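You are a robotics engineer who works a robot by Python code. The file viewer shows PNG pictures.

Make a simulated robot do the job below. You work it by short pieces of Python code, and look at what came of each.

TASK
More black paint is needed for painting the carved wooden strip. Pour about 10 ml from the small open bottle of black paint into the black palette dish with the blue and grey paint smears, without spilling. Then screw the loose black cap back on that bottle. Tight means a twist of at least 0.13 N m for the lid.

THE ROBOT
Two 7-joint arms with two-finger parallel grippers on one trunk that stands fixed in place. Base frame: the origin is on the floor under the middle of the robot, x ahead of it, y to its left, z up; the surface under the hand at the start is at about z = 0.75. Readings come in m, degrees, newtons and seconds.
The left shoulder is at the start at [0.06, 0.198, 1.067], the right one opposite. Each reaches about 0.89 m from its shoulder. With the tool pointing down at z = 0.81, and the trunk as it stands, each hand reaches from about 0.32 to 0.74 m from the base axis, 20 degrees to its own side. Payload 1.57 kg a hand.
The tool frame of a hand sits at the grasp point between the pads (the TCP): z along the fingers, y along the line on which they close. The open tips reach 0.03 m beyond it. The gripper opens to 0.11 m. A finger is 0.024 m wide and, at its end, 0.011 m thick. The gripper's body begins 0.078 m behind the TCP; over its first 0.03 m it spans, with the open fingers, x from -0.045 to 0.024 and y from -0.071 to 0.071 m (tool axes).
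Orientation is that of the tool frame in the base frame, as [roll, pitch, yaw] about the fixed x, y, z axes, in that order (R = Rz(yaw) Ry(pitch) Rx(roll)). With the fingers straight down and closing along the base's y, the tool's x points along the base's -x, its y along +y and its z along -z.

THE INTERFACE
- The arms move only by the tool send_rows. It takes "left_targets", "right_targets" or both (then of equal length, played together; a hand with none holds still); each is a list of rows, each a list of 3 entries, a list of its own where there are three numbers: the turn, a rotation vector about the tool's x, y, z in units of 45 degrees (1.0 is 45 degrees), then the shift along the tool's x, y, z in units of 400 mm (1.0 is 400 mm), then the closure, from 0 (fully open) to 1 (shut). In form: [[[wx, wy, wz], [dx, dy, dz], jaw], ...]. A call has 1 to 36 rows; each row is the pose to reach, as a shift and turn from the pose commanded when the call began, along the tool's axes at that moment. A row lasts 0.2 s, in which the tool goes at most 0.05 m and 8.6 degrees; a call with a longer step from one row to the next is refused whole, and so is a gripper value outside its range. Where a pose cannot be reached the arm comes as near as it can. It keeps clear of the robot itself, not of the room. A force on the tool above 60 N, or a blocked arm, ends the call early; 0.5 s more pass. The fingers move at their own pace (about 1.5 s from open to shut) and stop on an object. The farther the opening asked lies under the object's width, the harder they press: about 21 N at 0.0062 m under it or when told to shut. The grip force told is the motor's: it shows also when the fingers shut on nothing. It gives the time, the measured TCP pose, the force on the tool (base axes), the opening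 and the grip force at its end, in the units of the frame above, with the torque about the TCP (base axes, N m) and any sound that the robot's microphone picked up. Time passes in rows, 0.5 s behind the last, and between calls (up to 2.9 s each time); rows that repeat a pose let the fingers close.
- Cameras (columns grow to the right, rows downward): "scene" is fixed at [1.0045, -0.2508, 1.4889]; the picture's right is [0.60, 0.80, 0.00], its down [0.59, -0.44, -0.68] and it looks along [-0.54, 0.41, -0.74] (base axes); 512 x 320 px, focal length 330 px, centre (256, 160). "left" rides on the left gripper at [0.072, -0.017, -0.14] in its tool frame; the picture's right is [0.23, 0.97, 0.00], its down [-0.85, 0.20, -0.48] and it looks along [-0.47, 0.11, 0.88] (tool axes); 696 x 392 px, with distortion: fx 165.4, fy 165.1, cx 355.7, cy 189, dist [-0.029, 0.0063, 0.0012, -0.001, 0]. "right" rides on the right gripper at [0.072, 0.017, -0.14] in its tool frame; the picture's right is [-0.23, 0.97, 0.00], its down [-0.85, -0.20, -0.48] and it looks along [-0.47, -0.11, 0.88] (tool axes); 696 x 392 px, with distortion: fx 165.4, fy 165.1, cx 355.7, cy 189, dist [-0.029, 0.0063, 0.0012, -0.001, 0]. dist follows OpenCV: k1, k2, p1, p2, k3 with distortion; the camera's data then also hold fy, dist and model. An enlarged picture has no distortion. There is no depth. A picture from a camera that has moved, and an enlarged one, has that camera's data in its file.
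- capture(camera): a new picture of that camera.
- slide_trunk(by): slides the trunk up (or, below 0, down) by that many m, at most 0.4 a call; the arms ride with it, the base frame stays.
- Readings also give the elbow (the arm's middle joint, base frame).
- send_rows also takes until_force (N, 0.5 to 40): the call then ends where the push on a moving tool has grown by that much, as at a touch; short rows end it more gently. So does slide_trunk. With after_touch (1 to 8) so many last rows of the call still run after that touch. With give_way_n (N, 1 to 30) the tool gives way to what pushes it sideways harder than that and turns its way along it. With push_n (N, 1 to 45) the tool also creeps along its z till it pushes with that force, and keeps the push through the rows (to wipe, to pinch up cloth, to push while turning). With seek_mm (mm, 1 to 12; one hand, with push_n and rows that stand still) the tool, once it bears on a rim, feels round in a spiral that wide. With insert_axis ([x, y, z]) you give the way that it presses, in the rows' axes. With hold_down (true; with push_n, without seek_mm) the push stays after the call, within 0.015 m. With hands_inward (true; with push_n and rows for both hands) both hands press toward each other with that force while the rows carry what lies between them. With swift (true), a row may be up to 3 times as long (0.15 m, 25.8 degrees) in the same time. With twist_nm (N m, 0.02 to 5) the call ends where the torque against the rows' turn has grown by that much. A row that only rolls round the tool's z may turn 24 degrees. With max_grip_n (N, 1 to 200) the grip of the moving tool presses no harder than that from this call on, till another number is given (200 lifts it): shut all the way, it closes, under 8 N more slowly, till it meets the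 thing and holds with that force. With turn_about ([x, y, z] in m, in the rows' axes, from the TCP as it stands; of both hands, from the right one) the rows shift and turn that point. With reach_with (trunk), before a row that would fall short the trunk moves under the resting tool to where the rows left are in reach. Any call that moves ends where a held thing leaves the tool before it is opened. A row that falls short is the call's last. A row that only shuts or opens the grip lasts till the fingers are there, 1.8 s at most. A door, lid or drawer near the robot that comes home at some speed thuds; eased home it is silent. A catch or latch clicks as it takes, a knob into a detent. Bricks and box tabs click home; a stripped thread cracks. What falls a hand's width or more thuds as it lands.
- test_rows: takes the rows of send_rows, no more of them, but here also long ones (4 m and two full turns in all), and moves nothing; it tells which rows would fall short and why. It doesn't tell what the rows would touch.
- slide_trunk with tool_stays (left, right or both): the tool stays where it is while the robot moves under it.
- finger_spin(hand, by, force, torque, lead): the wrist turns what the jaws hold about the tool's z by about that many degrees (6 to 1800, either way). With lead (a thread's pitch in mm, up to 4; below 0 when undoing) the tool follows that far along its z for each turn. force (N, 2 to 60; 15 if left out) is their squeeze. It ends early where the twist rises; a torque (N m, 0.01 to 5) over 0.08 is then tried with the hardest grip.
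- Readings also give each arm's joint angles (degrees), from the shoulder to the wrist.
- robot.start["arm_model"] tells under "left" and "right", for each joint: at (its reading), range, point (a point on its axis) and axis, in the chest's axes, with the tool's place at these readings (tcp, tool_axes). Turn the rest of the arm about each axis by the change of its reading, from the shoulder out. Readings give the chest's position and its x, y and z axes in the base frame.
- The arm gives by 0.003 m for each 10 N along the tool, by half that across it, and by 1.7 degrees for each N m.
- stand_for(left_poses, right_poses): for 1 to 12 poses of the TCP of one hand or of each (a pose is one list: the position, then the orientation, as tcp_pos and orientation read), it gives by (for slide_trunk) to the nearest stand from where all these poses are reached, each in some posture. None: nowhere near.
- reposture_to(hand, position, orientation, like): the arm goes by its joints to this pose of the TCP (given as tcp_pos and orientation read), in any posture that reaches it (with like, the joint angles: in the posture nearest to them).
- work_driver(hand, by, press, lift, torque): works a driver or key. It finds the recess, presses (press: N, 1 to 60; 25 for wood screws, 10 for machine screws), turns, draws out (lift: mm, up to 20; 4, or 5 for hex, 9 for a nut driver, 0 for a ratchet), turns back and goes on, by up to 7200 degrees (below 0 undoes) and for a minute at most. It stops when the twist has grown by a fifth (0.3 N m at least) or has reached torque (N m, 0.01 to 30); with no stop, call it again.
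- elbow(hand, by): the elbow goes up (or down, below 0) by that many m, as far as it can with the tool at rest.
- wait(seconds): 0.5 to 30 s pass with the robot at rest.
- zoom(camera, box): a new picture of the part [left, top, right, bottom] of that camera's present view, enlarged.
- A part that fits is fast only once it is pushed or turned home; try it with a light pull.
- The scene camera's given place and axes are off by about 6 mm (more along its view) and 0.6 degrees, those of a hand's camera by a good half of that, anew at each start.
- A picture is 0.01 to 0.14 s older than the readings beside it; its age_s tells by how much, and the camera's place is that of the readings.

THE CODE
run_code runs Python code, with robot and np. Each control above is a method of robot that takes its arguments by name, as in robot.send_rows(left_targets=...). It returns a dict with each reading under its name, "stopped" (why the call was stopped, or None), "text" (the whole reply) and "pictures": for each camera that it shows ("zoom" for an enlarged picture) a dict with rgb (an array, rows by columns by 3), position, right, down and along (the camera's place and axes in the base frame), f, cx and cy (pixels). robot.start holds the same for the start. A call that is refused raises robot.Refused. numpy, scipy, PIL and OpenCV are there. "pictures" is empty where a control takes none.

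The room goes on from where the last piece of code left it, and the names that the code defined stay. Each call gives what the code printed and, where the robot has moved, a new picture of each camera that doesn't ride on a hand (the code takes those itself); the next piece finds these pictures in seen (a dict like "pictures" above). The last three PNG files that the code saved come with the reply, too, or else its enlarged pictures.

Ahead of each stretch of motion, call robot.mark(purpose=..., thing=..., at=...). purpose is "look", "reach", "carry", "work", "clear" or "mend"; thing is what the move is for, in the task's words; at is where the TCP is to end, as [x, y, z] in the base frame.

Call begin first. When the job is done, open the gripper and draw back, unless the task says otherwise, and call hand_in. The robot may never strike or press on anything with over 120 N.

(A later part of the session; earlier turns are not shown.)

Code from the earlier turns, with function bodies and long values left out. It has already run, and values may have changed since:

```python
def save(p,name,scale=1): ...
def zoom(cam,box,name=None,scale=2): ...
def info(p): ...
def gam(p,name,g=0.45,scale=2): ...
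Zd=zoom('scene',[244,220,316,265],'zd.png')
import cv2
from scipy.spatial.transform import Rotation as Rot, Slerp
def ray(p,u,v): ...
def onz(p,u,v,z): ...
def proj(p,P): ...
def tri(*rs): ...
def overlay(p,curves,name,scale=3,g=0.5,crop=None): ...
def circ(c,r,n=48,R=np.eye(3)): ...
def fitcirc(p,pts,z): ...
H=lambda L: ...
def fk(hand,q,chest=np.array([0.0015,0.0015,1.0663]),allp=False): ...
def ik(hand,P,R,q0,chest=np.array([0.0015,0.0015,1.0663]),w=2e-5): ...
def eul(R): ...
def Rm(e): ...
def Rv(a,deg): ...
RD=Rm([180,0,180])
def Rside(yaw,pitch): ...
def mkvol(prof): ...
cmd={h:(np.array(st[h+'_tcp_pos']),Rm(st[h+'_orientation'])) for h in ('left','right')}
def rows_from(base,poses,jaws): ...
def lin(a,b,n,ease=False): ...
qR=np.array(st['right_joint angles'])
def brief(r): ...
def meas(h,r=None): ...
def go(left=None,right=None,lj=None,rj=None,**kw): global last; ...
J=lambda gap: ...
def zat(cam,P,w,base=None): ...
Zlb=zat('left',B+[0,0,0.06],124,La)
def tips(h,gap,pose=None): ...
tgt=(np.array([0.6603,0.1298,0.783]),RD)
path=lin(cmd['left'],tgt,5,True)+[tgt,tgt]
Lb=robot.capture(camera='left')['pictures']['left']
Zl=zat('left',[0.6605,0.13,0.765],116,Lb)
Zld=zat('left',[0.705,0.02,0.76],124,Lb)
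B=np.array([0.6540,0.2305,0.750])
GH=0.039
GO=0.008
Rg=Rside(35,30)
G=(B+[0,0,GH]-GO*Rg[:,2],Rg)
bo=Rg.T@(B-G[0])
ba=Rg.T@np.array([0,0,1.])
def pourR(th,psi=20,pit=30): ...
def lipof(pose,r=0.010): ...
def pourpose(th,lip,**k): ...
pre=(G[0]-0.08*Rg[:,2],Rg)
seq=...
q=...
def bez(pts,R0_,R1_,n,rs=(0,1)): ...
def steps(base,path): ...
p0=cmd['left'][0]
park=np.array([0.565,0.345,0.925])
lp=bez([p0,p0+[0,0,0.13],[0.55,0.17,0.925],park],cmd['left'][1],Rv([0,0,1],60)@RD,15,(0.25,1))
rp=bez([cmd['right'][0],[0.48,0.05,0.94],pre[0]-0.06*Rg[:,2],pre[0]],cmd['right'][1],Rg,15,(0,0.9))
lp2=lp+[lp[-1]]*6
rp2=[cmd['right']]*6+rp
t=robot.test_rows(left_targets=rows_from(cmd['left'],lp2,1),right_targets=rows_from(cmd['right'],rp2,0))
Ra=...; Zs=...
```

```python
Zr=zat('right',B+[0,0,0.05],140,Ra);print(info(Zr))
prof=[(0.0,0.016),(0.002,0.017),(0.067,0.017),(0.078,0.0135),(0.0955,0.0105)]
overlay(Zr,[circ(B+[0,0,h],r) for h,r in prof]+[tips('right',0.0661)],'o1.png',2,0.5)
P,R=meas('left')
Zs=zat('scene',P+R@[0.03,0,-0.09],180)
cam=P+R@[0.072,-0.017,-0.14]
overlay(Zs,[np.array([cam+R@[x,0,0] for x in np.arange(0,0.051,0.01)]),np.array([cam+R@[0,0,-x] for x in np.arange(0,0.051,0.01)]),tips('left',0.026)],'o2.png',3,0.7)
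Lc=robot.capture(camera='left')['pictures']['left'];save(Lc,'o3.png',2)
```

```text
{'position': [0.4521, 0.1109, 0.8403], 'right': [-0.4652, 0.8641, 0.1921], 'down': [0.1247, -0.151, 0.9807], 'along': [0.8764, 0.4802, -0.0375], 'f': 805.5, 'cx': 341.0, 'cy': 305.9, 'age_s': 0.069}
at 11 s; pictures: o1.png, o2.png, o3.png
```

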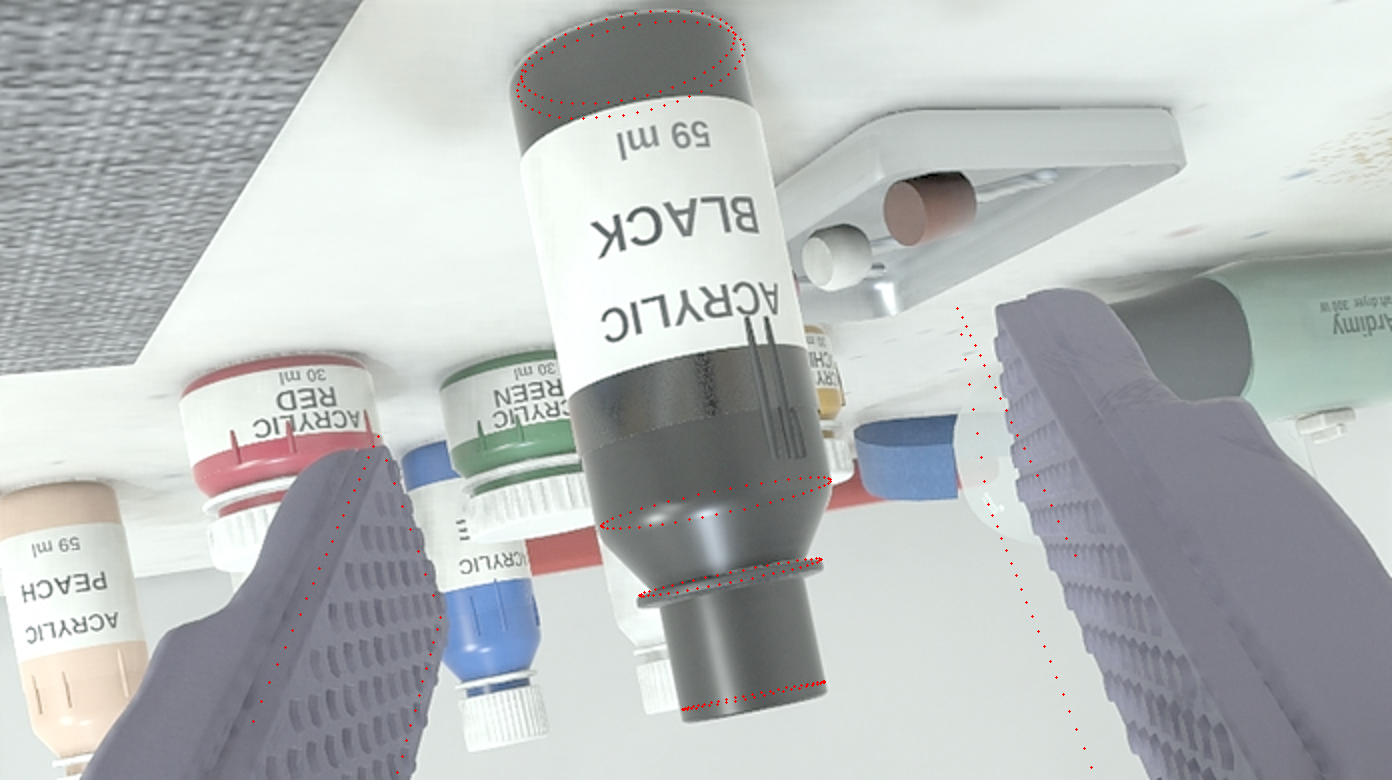

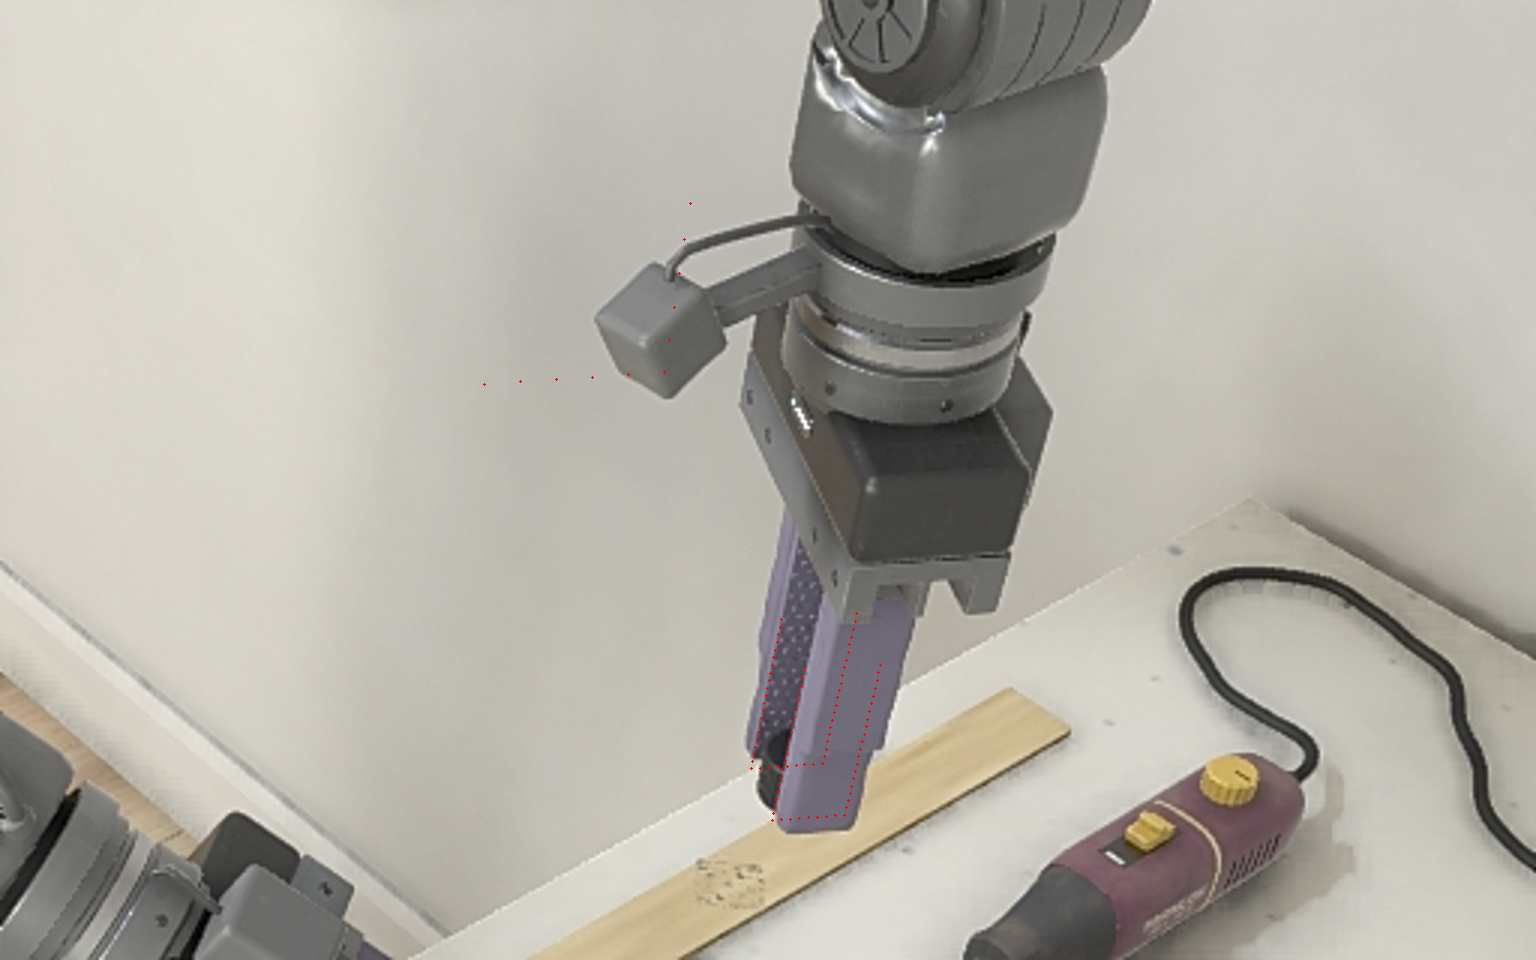

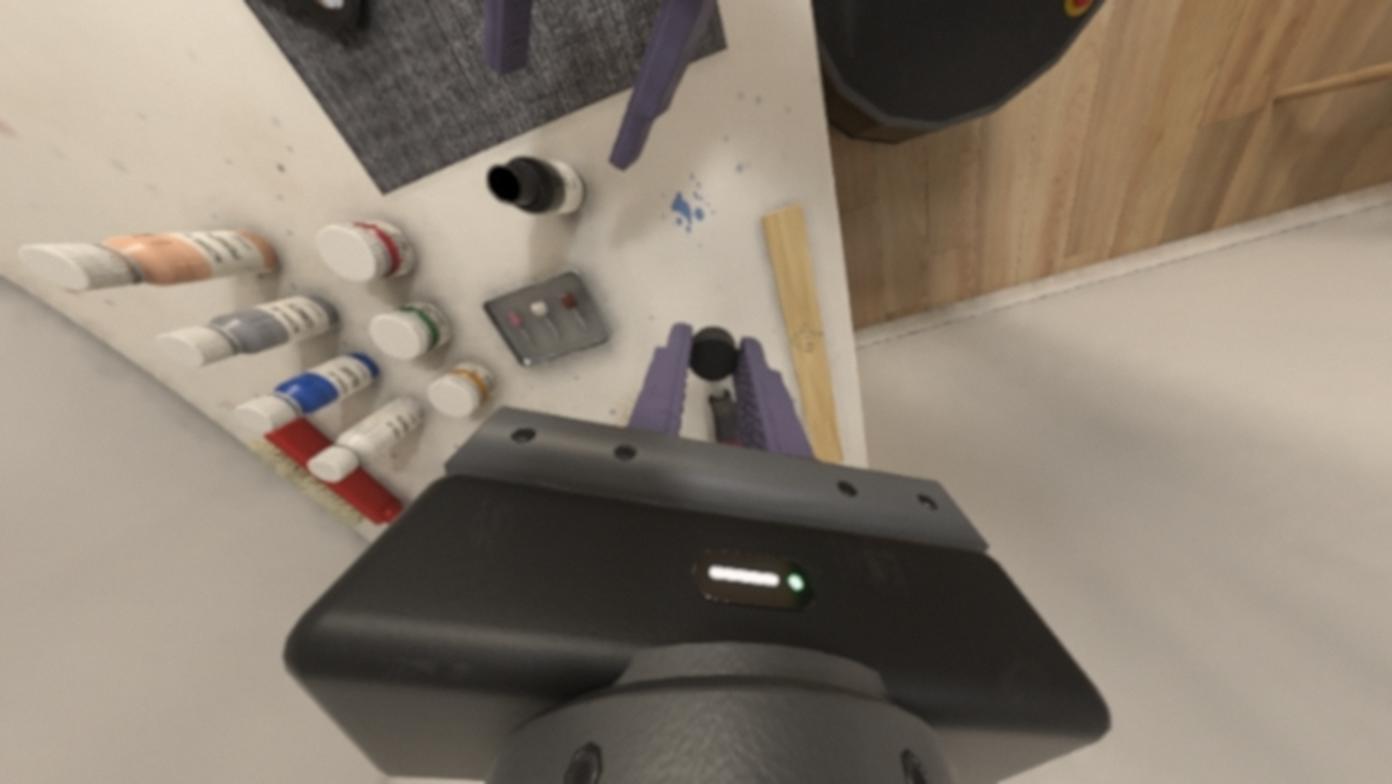

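```python
print('mouth from left now',onz(Lc,503/2,181/2,0.8465))
B=np.array([0.6548,0.2292,0.750]);HB=0.0965
G=(B+[0,0,GH]-GO*Rg[:,2],Rg)
cmd['right']=meas('right')
path=lin(cmd['right'],G,7,True)+[G,G]
robot.mark(purpose='reach',thing='small open bottle of black paint',at=G[0].round(4).tolist())
r=go(right=path,rj=[J(0.066)]*3+[J(0.06),J(0.055),J(0.05),J(0.05),J(0.05),1.0],max_grip_n=16)
Gm=meas('right')
Rb=robot.capture(camera='right')['pictures']['right']
Zr=zat('right',B+[0,0,0.04],180,Rb);Zr_grasp=Zr
prof=[(0.0,0.016),(0.002,0.017),(0.066,0.017),(0.079,0.0135),(HB,0.0105)]
overlay(Zr,[circ(B+[0,0,h],r_) for h,r_ in prof],'o1.png',2,0.5)
Zs=zat('scene',B+[0,0,0.05],64);overlay(Zs,[circ(B+[0,0,h],r_) for h,r_ in prof],'o2.png',3,0.5)
Zl=zat('left',B+[0,0,0.05],116);overlay(Zl,[circ(B+[0,0,h],r_) for h,r_ in prof],'o3.png',2,0.5)
```

```text
mouth from left now [0.6541 0.2285 0.8465]
t: 14.2
left_tcp_pos: [0.5646, 0.3431, 0.9254]
left_orientation: [179.9, 0.0, -120.3]
left_wrist_force: [-0.1, 0.4, -0.6]
left_mean force: [0.0, -0.14, 0.08]
left_wrist_torque: [0.0, -0.01, -0.02]
left_finger_gap: 0.026
left_grasp_force: 20.8
left_joint angles: [27.5, 33.0, 23.6, 81.9, -35.3, 68.6, 65.6]
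left_elbow: [0.242, 0.3532, 1.2648]
right_tcp_pos: [0.6492, 0.2256, 0.7943]
right_orientation: [179.9, 59.9, -145.0]
right_wrist_force: [0.2, -0.5, 0.7]
right_mean force: [0.03, 0.01, 0.56]
right_wrist_torque: [0.01, -0.01, -0.03]
right_finger_gap: 0.0329
right_grasp_force: 14.3
right_joint angles: [-69.1, 97.6, -57.7, 81.4, -20.1, -31.3, 69.0]
right_elbow: [0.1949, 0.0757, 1.1056]
right joints allow a turn about the tool's z of: [300.0, -40.0]
trunk travel left (down, up): [-0.515, 0.075]
chest position: [0.0016, 0.0008, 1.0661]
chest axes: [[1.0, 0.0, -0.0019], [0.0, 1.0, -0.0016], [0.0019, 0.0016, 1.0]]
at 14 s; pictures: scene, o1.png, o2.png, o3.png
```

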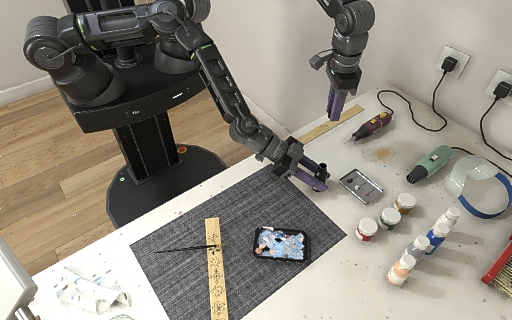

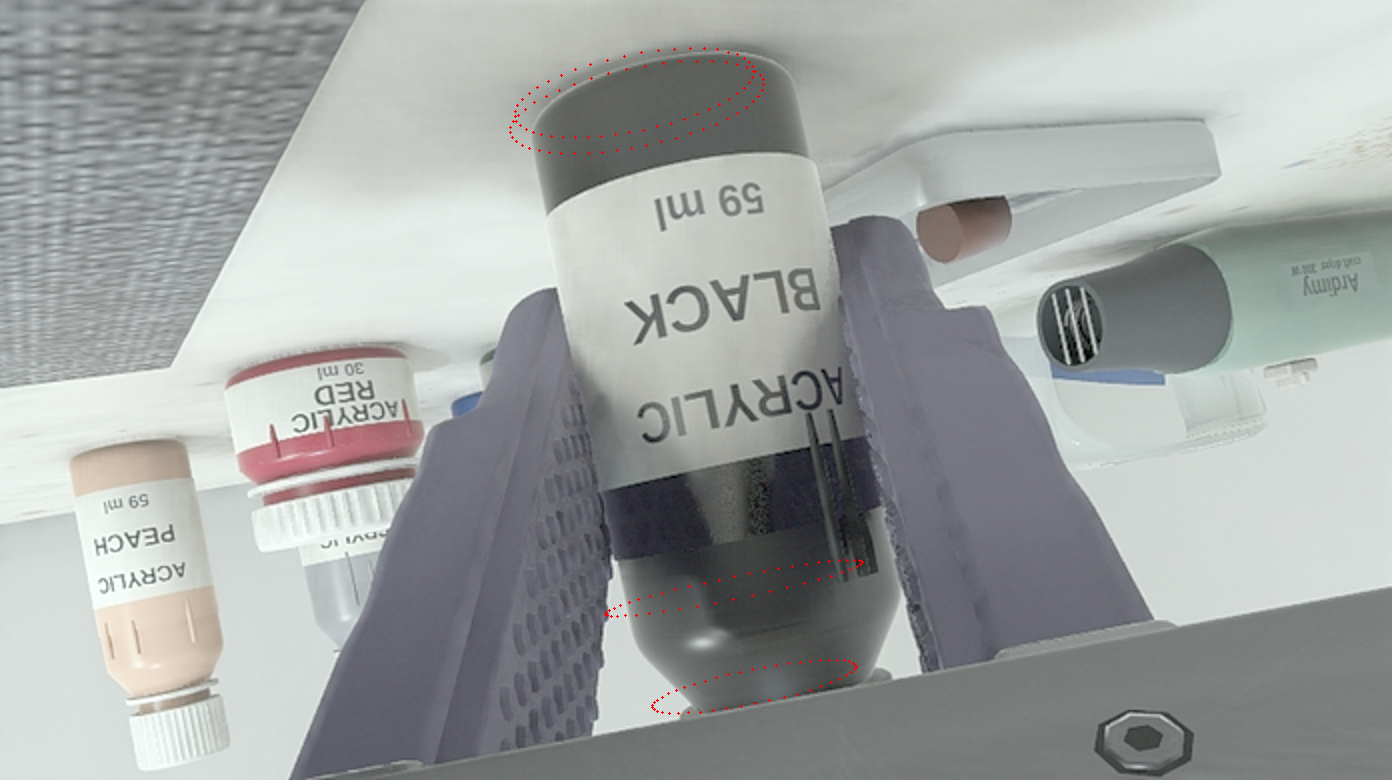

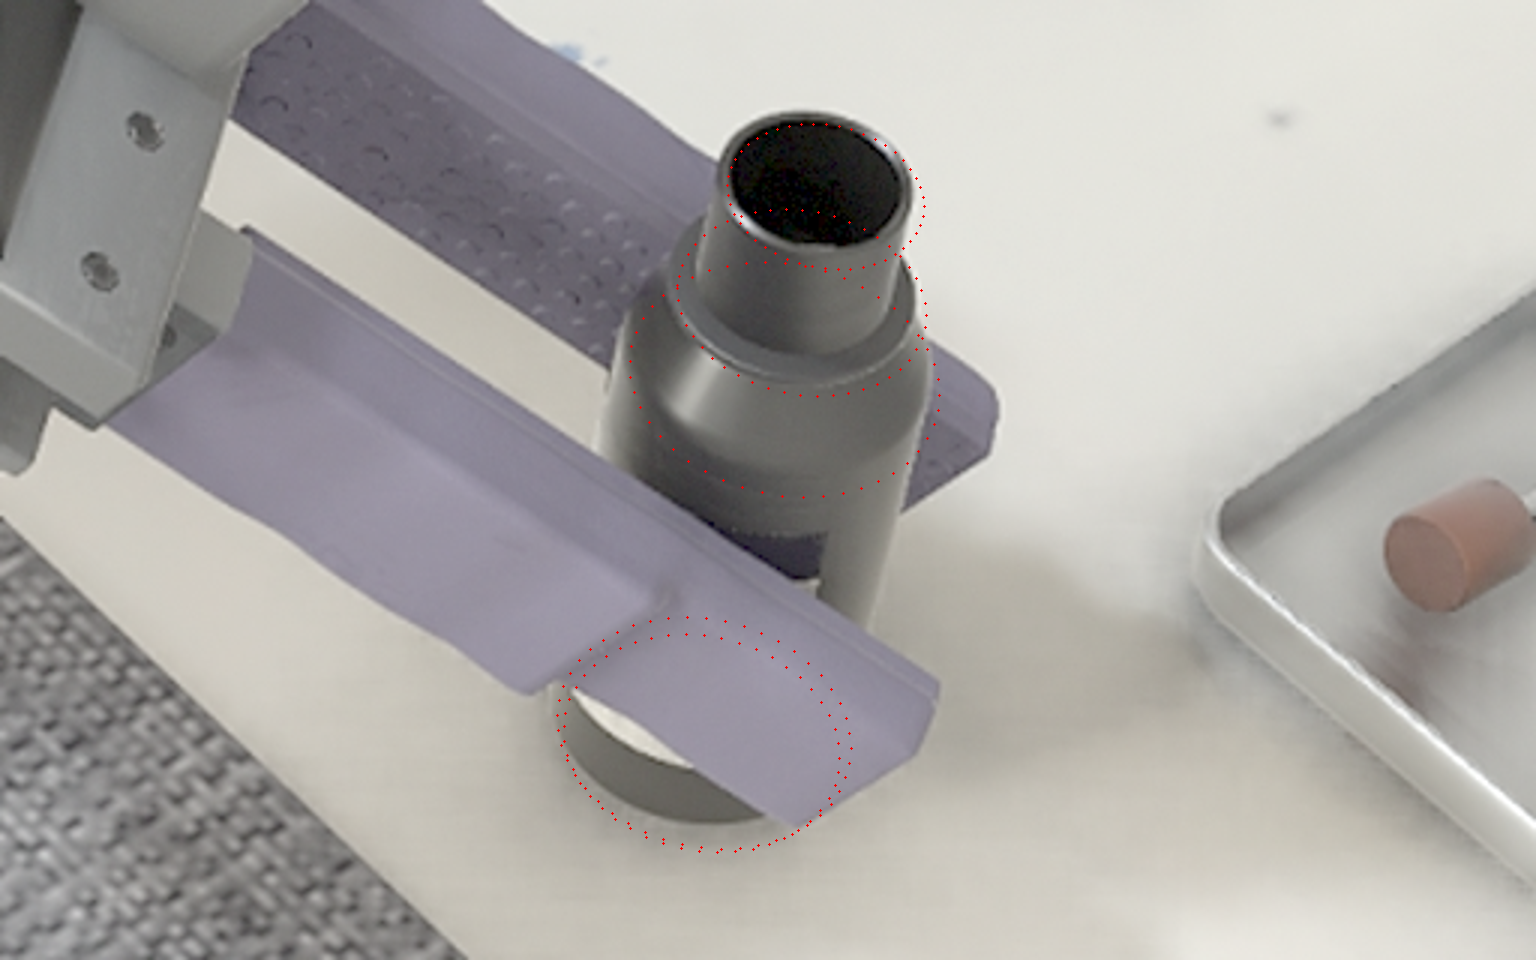

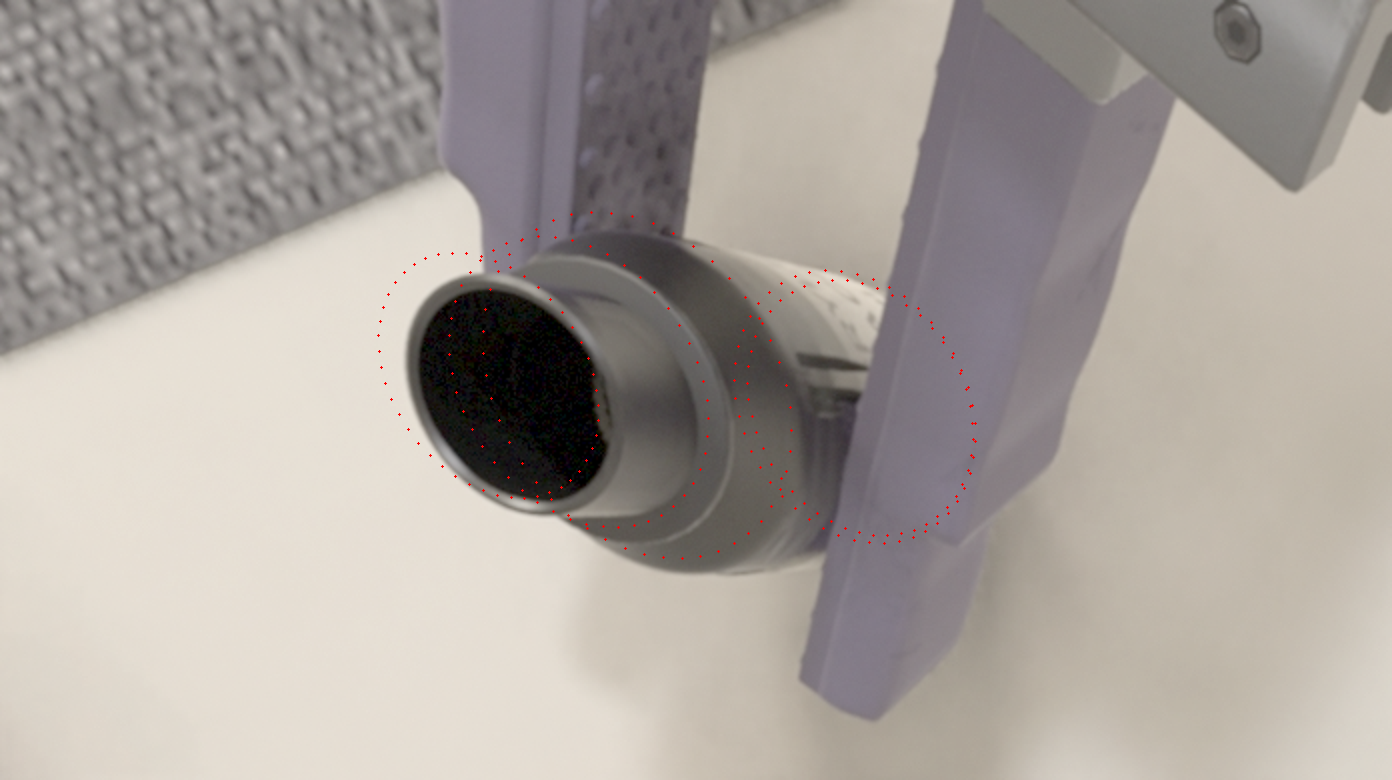

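```python
B=np.array([0.6538,0.2295,0.7505])
bo=Gm[1].T@(B-Gm[0]);ba=Gm[1].T@np.array([0,0,1.])
def lipof(pose,r=0.010):
    P,R=pose;a=R@ba;d=np.array([0,0,-1.])+a*a[2];d/=max(np.linalg.norm(d),1e-9)
    return P+R@bo+a*HB+d*r
def tilt(pose): return float(np.degrees(np.arccos((pose[1]@ba)[2])))
hull=[*( (circ(B+[0,0,h],r_)-Gm[0])@Gm[1] for h,r_ in prof)]
hull.append(np.array([[x,s*y,z] for x in(-0.012,0.012) for s in(-1,1) for y,z in((0.028,0.03),(0.035,0.006),(0.04,-0.06))]))
hull.append(np.array([[x,s*0.071,-0.078] for x in(-0.045,0.024) for s in(-1,1)]+[[0.092,0.017+s*0.015,-0.14] for s in (-1,1)]))
hull=np.vstack(hull)
LIP=np.array([0.731,0.032])
def PP(th,low=0.775):
    P,R=pourpose(th,[*LIP,0.8]);z=(P+hull@R.T)[:,2].min()
    return (P+[0,0,low-z],R)
for th in range(20,100,10): print(th,PP(th)[0],lipof(PP(th)))
cmd['right']=meas('right');p0=cmd['right'][0];e=PP(24,0.782)
path=bez([p0,p0+[0,0,0.06],e[0]+[-0.02,0.06,0.025],e[0]],cmd['right'][1],e[1],13,(0.35,1))+[PP(30,0.779),PP(35,0.777),PP(38.5,0.776),PP(40)]
print(steps(cmd['right'],path),[round(tilt(p)) for p in path])
t=robot.test_rows(right_targets=rows_from(cmd['right'],path+[PP(a) for a in (50,60,70,80,90,95)],1));print(t['text'])
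if 'every row is in reach' in t['text']:
    robot.mark(purpose='carry',thing='small open bottle of black paint',at=path[-1][0].round(4).tolist())
    r=go(right=path,rj=1)
    w=robot.wait(seconds=10);last=w;print(w['text'])
    print(tilt(meas('right')),lipof(meas('right')))
    Zs=zoom('scene',[240,205,336,265]);gam(Zs,'o1.png',0.6,3)
    save(robot.capture(camera='right')['pictures']['right'],'o2.png',2)
```

```text
20 [0.7186 0.0572 0.8216] [0.731  0.032  0.8677]
30 [0.7184 0.0656 0.8211] [0.731  0.032  0.8616]
40 [0.7194 0.0729 0.8193] [0.731  0.032  0.8528]
50 [0.7216 0.0789 0.8162] [0.731  0.032  0.8416]
60 [0.7248 0.0833 0.8163] [0.731  0.032  0.8327]
70 [0.729  0.0859 0.8153] [0.731  0.032  0.8221]
80 [0.7341 0.0863 0.8152] [0.731  0.032  0.8121]
90 [0.74   0.0842 0.8163] [0.731  0.032  0.8033]
(np.float64(0.0225), np.float64(7.0)) [0, 0, 0, 0, 0, 4, 8, 12, 15, 18, 21, 23, 24, 30, 35, 38, 40]
every row is in reach
t: 17.9
left_tcp_pos: [0.5649, 0.3427, 0.9252]
left_orientation: [179.9, 0.0, -120.3]
left_wrist_force: [0.6, -0.6, -0.3]
left_wrist_torque: [0.01, -0.01, -0.01]
left_finger_gap: 0.026
left_grasp_force: 21.5
left_joint angles: [27.5, 33.0, 23.6, 81.9, -35.3, 68.6, 65.6]
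left_elbow: [0.2397, 0.3548, 1.268]
right_tcp_pos: [0.7194, 0.0736, 0.8186]
right_orientation: [128.4, 36.6, 135.5]
right_wrist_force: [0.1, -0.4, -0.4]
right_wrist_torque: [-0.03, 0.04, -0.02]
right_finger_gap: 0.0329
right_grasp_force: 14.9
right_joint angles: [-52.9, 81.6, -49.3, 87.1, -14.1, -27.3, 93.1]
right_elbow: [0.2679, 0.0093, 1.1647]
right joints allow a turn about the tool's z of: [260.0, -320.0]
trunk travel left (down, up): [-0.515, 0.075]
chest position: [0.002, 0.0006, 1.0656]
chest axes: [[1.0, 0.0, -0.0022], [0.0, 1.0, -0.0014], [0.0022, 0.0014, 1.0]]
t: 28.0
left_tcp_pos: [0.565, 0.3426, 0.9251]
left_orientation: [179.9, 0.0, -120.3]
left_wrist_force: [0.5, 0.7, 0.6]
left_mean force: [-0.01, -0.01, -0.01]
left_wrist_torque: [-0.01, 0.0, 0.0]
left_finger_gap: 0.026
left_grasp_force: 21.4
left_joint angles: [27.5, 33.0, 23.6, 81.9, -35.3, 68.6, 65.6]
left_elbow: [0.2397, 0.3548, 1.268]
right_tcp_pos: [0.7194, 0.0731, 0.8183]
right_orientation: [128.6, 36.7, 135.6]
right_wrist_force: [0.3, 0.7, -0.7]
right_mean force: [0.01, -0.02, -0.5]
right_wrist_torque: [0.01, 0.0, 0.0]
right_finger_gap: 0.0329
right_grasp_force: 14.4
right_joint angles: [-52.9, 81.6, -49.3, 87.1, -14.1, -27.3, 93.1]
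right_elbow: [0.2679, 0.0093, 1.1647]
trunk travel left (down, up): [-0.515, 0.075]
chest position: [0.002, 0.0005, 1.0656]
chest axes: [[1.0, 0.0, -0.0023], [0.0, 1.0, -0.0013], [0.0023, 0.0013, 1.0]]
39.785476948867135 [0.7311 0.0324 0.8519]
at 28 s; pictures: scene, o1.png, o2.png
```

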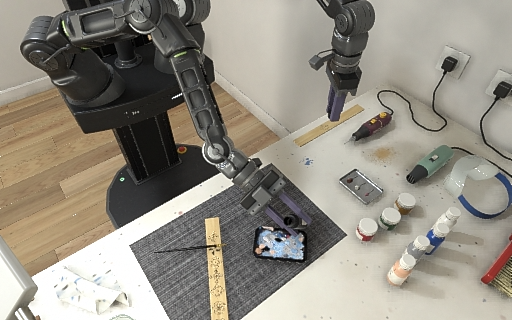

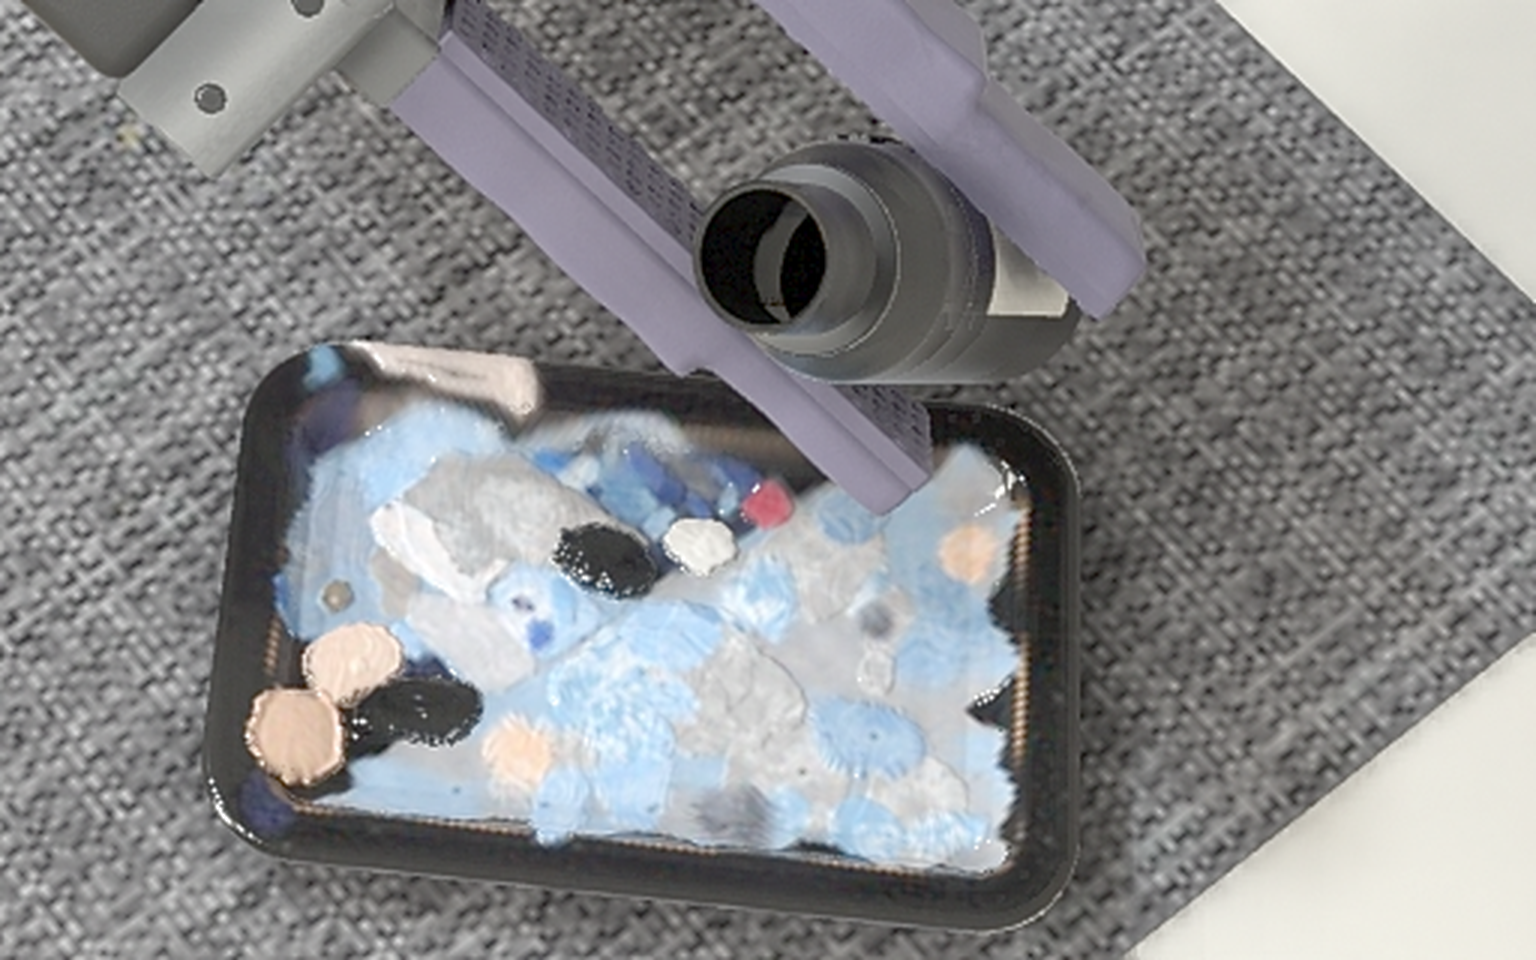

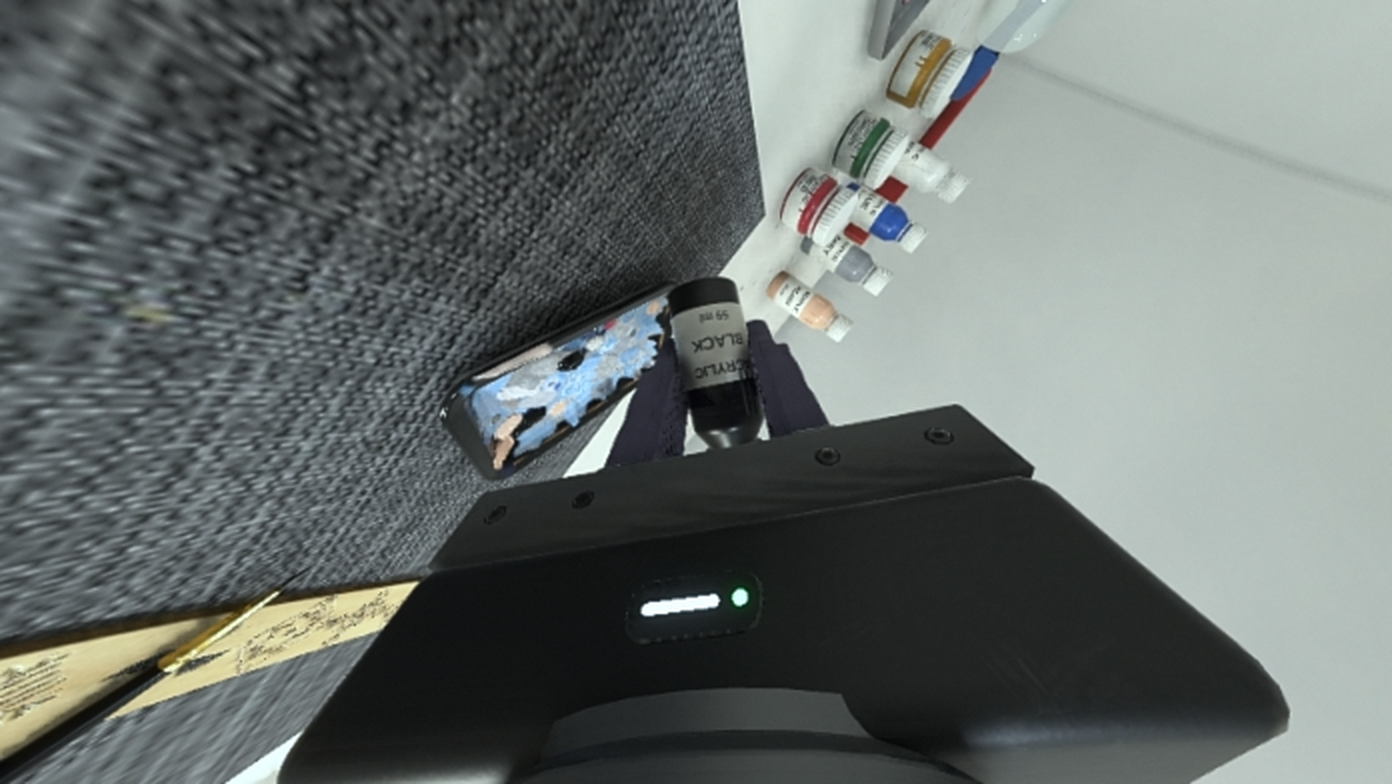

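```python
def tiltpath(a,b,n):
    u=np.arange(1,n+1)/n;s=0.5*u+0.5*(0.5-0.5*np.cos(np.pi*u))
    return [PP(a+(b-a)*x) for x in s]
def quiet(**k):
    import io,contextlib
    with contextlib.redirect_stdout(io.StringIO()): r=go(**k)
    return r
def extra(r):
    return [l for l in r['text'].split('\n') if not l.startswith(('left_','right_','chest','trunk','t:','left joints','right joints'))]
def weigh(s):
    global last
    w=robot.wait(seconds=s);last=w
    print('t',w['t'],'wait',s,'R',w['right_mean force'],'L',w['left_mean force'],'tilt',round(tilt(meas('right')),2),'lip',lipof(meas('right')),extra(w))
    return -w['right_mean force'][2]
robot.mark(purpose='work',thing='small open bottle of black paint',at=PP(78)[0].round(4).tolist())
r=quiet(right=tiltpath(40,60,8),rj=1);TH=60;print(r['stopped'],extra(r))
BOX=[246,215,326,265]
Z60=zoom('scene',BOX);gam(Z60,'o1.png',0.6,3)
W60=weigh(30)
Zs=zoom('scene',BOX);gam(Zs,'o2.png',0.6,3)
Rc=robot.capture(camera='right')['pictures']['right']
Zr=zat('right',[0.731,0.04,0.77],200,Rc);gam(Zr,'o3.png',0.6)
```

```text
None []
t 60.9 wait 30 R [0.06, 0.01, -0.62] L [-0.01, 0.04, -0.01] tilt 60.07 lip [0.7308 0.0323 0.8324] []
at 62 s; pictures: scene, o1.png, o2.png, o3.png
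```

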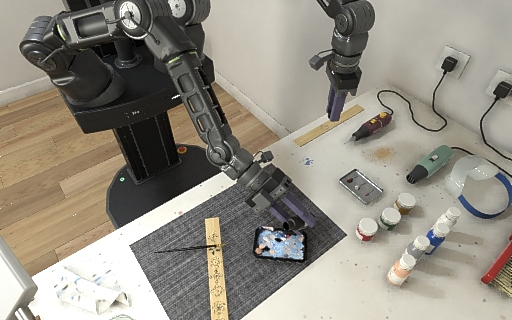

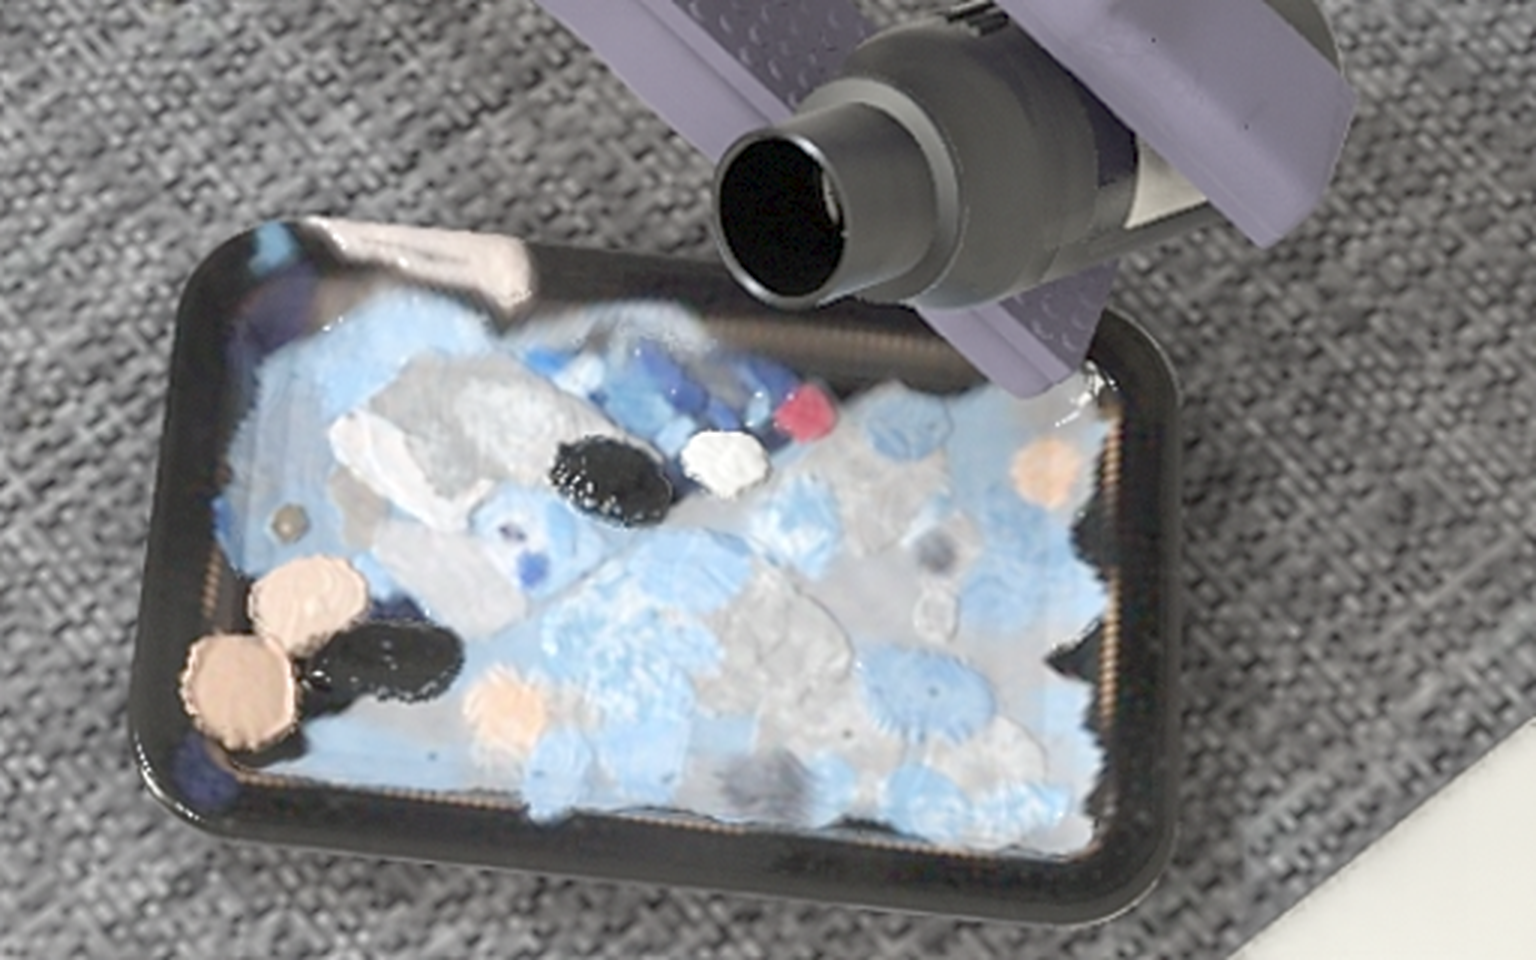

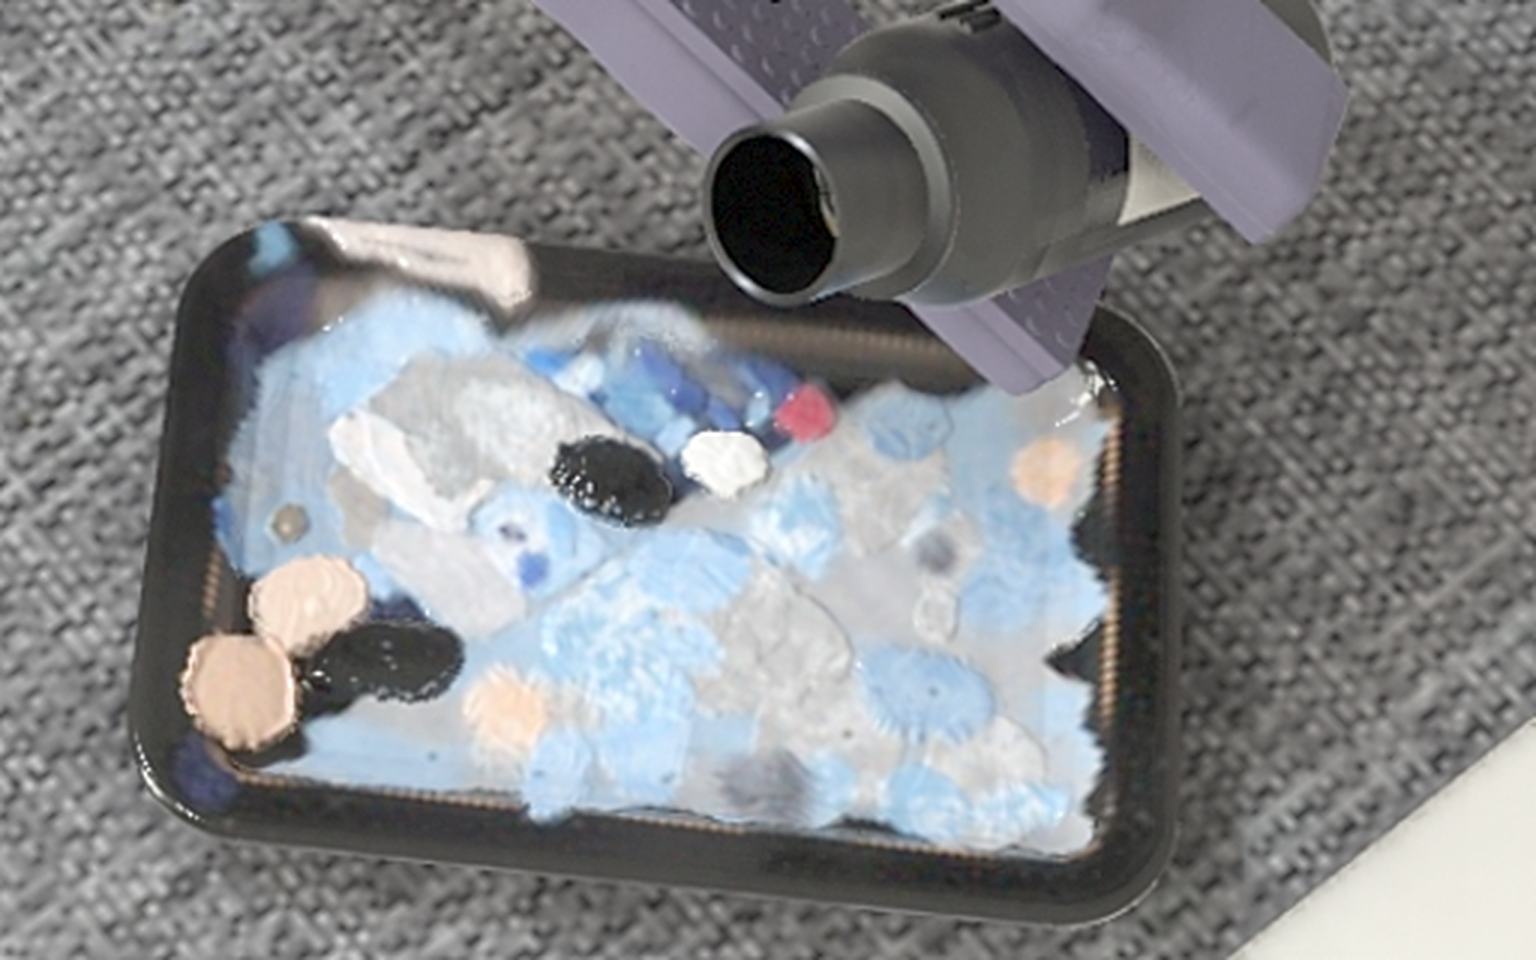

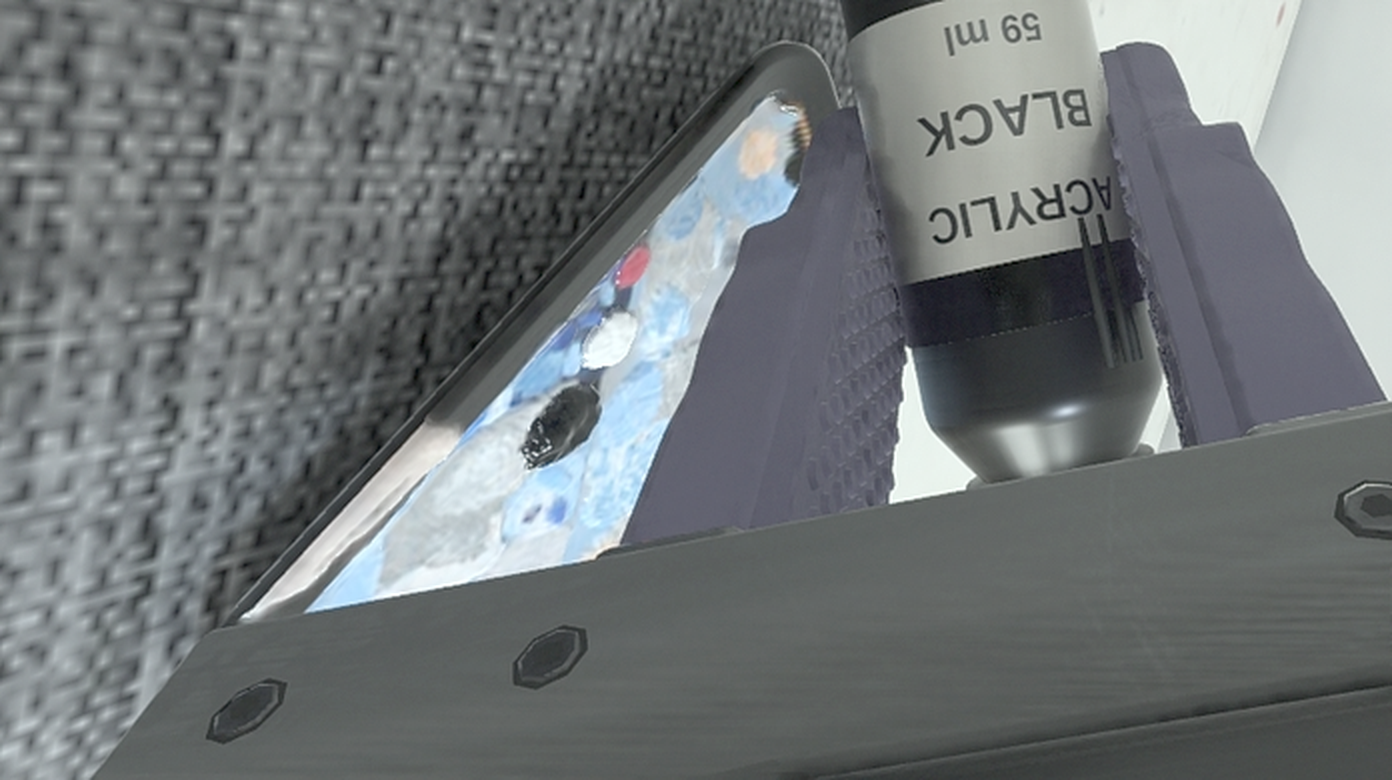

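```python
Zbase=Zs
gb=np.asarray(Zbase['rgb']).astype(float).mean(2)
mask=np.zeros(gb.shape,bool);mask[140:275,110:360]=True;mask&=cv2.erode((gb>110).astype(np.uint8),np.ones((3,3),np.uint8))>0
def dark(p):
    g=np.asarray(p['rgb']).astype(float).mean(2);return int(((g<0.6*gb)&mask).sum())
print(dark(Z60),mask.sum())
log=[]
def stepto(th,n=2):
    global TH
    r=quiet(right=[PP(TH+(th-TH)*(i+1)/n) for i in range(n)],rj=1);TH=th
    p=zoom('scene',BOX);d=dark(p);log.append((r['t'],tilt(meas('right')),p))
    print('t',r['t'],'cmd',th,'tilt',round(tilt(meas('right')),2),'dark',d,r['stopped'],extra(r))
    return d,p,r
for th in (63,65.5,67.5,69.5,71,72.5,74,75.5,77):
    d,p,r=stepto(th)
    if d>8 or r['stopped'] or extra(r): break
if len(log)>1: gam(log[-2][2],'o1.png',0.5,3)
gam(p,'o2.png',0.5,3)
```

```text
0 28649
t 65.4 cmd 63 tilt 63.1 dark 0 None []
t 66.3 cmd 65.5 tilt 65.61 dark 0 None []
t 67.2 cmd 67.5 tilt 67.47 dark 0 None []
t 68.1 cmd 69.5 tilt 69.56 dark 0 None []
t 68.9 cmd 71 tilt 70.84 dark 0 None []
t 69.9 cmd 72.5 tilt 72.49 dark 0 None []
t 70.6 cmd 74 tilt 74.14 dark 0 None []
t 71.4 cmd 75.5 tilt 75.61 dark 0 None []
t 72.3 cmd 77 tilt 77.27 dark 0 None []
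at 72 s; pictures: scene, o1.png, o2.png
```

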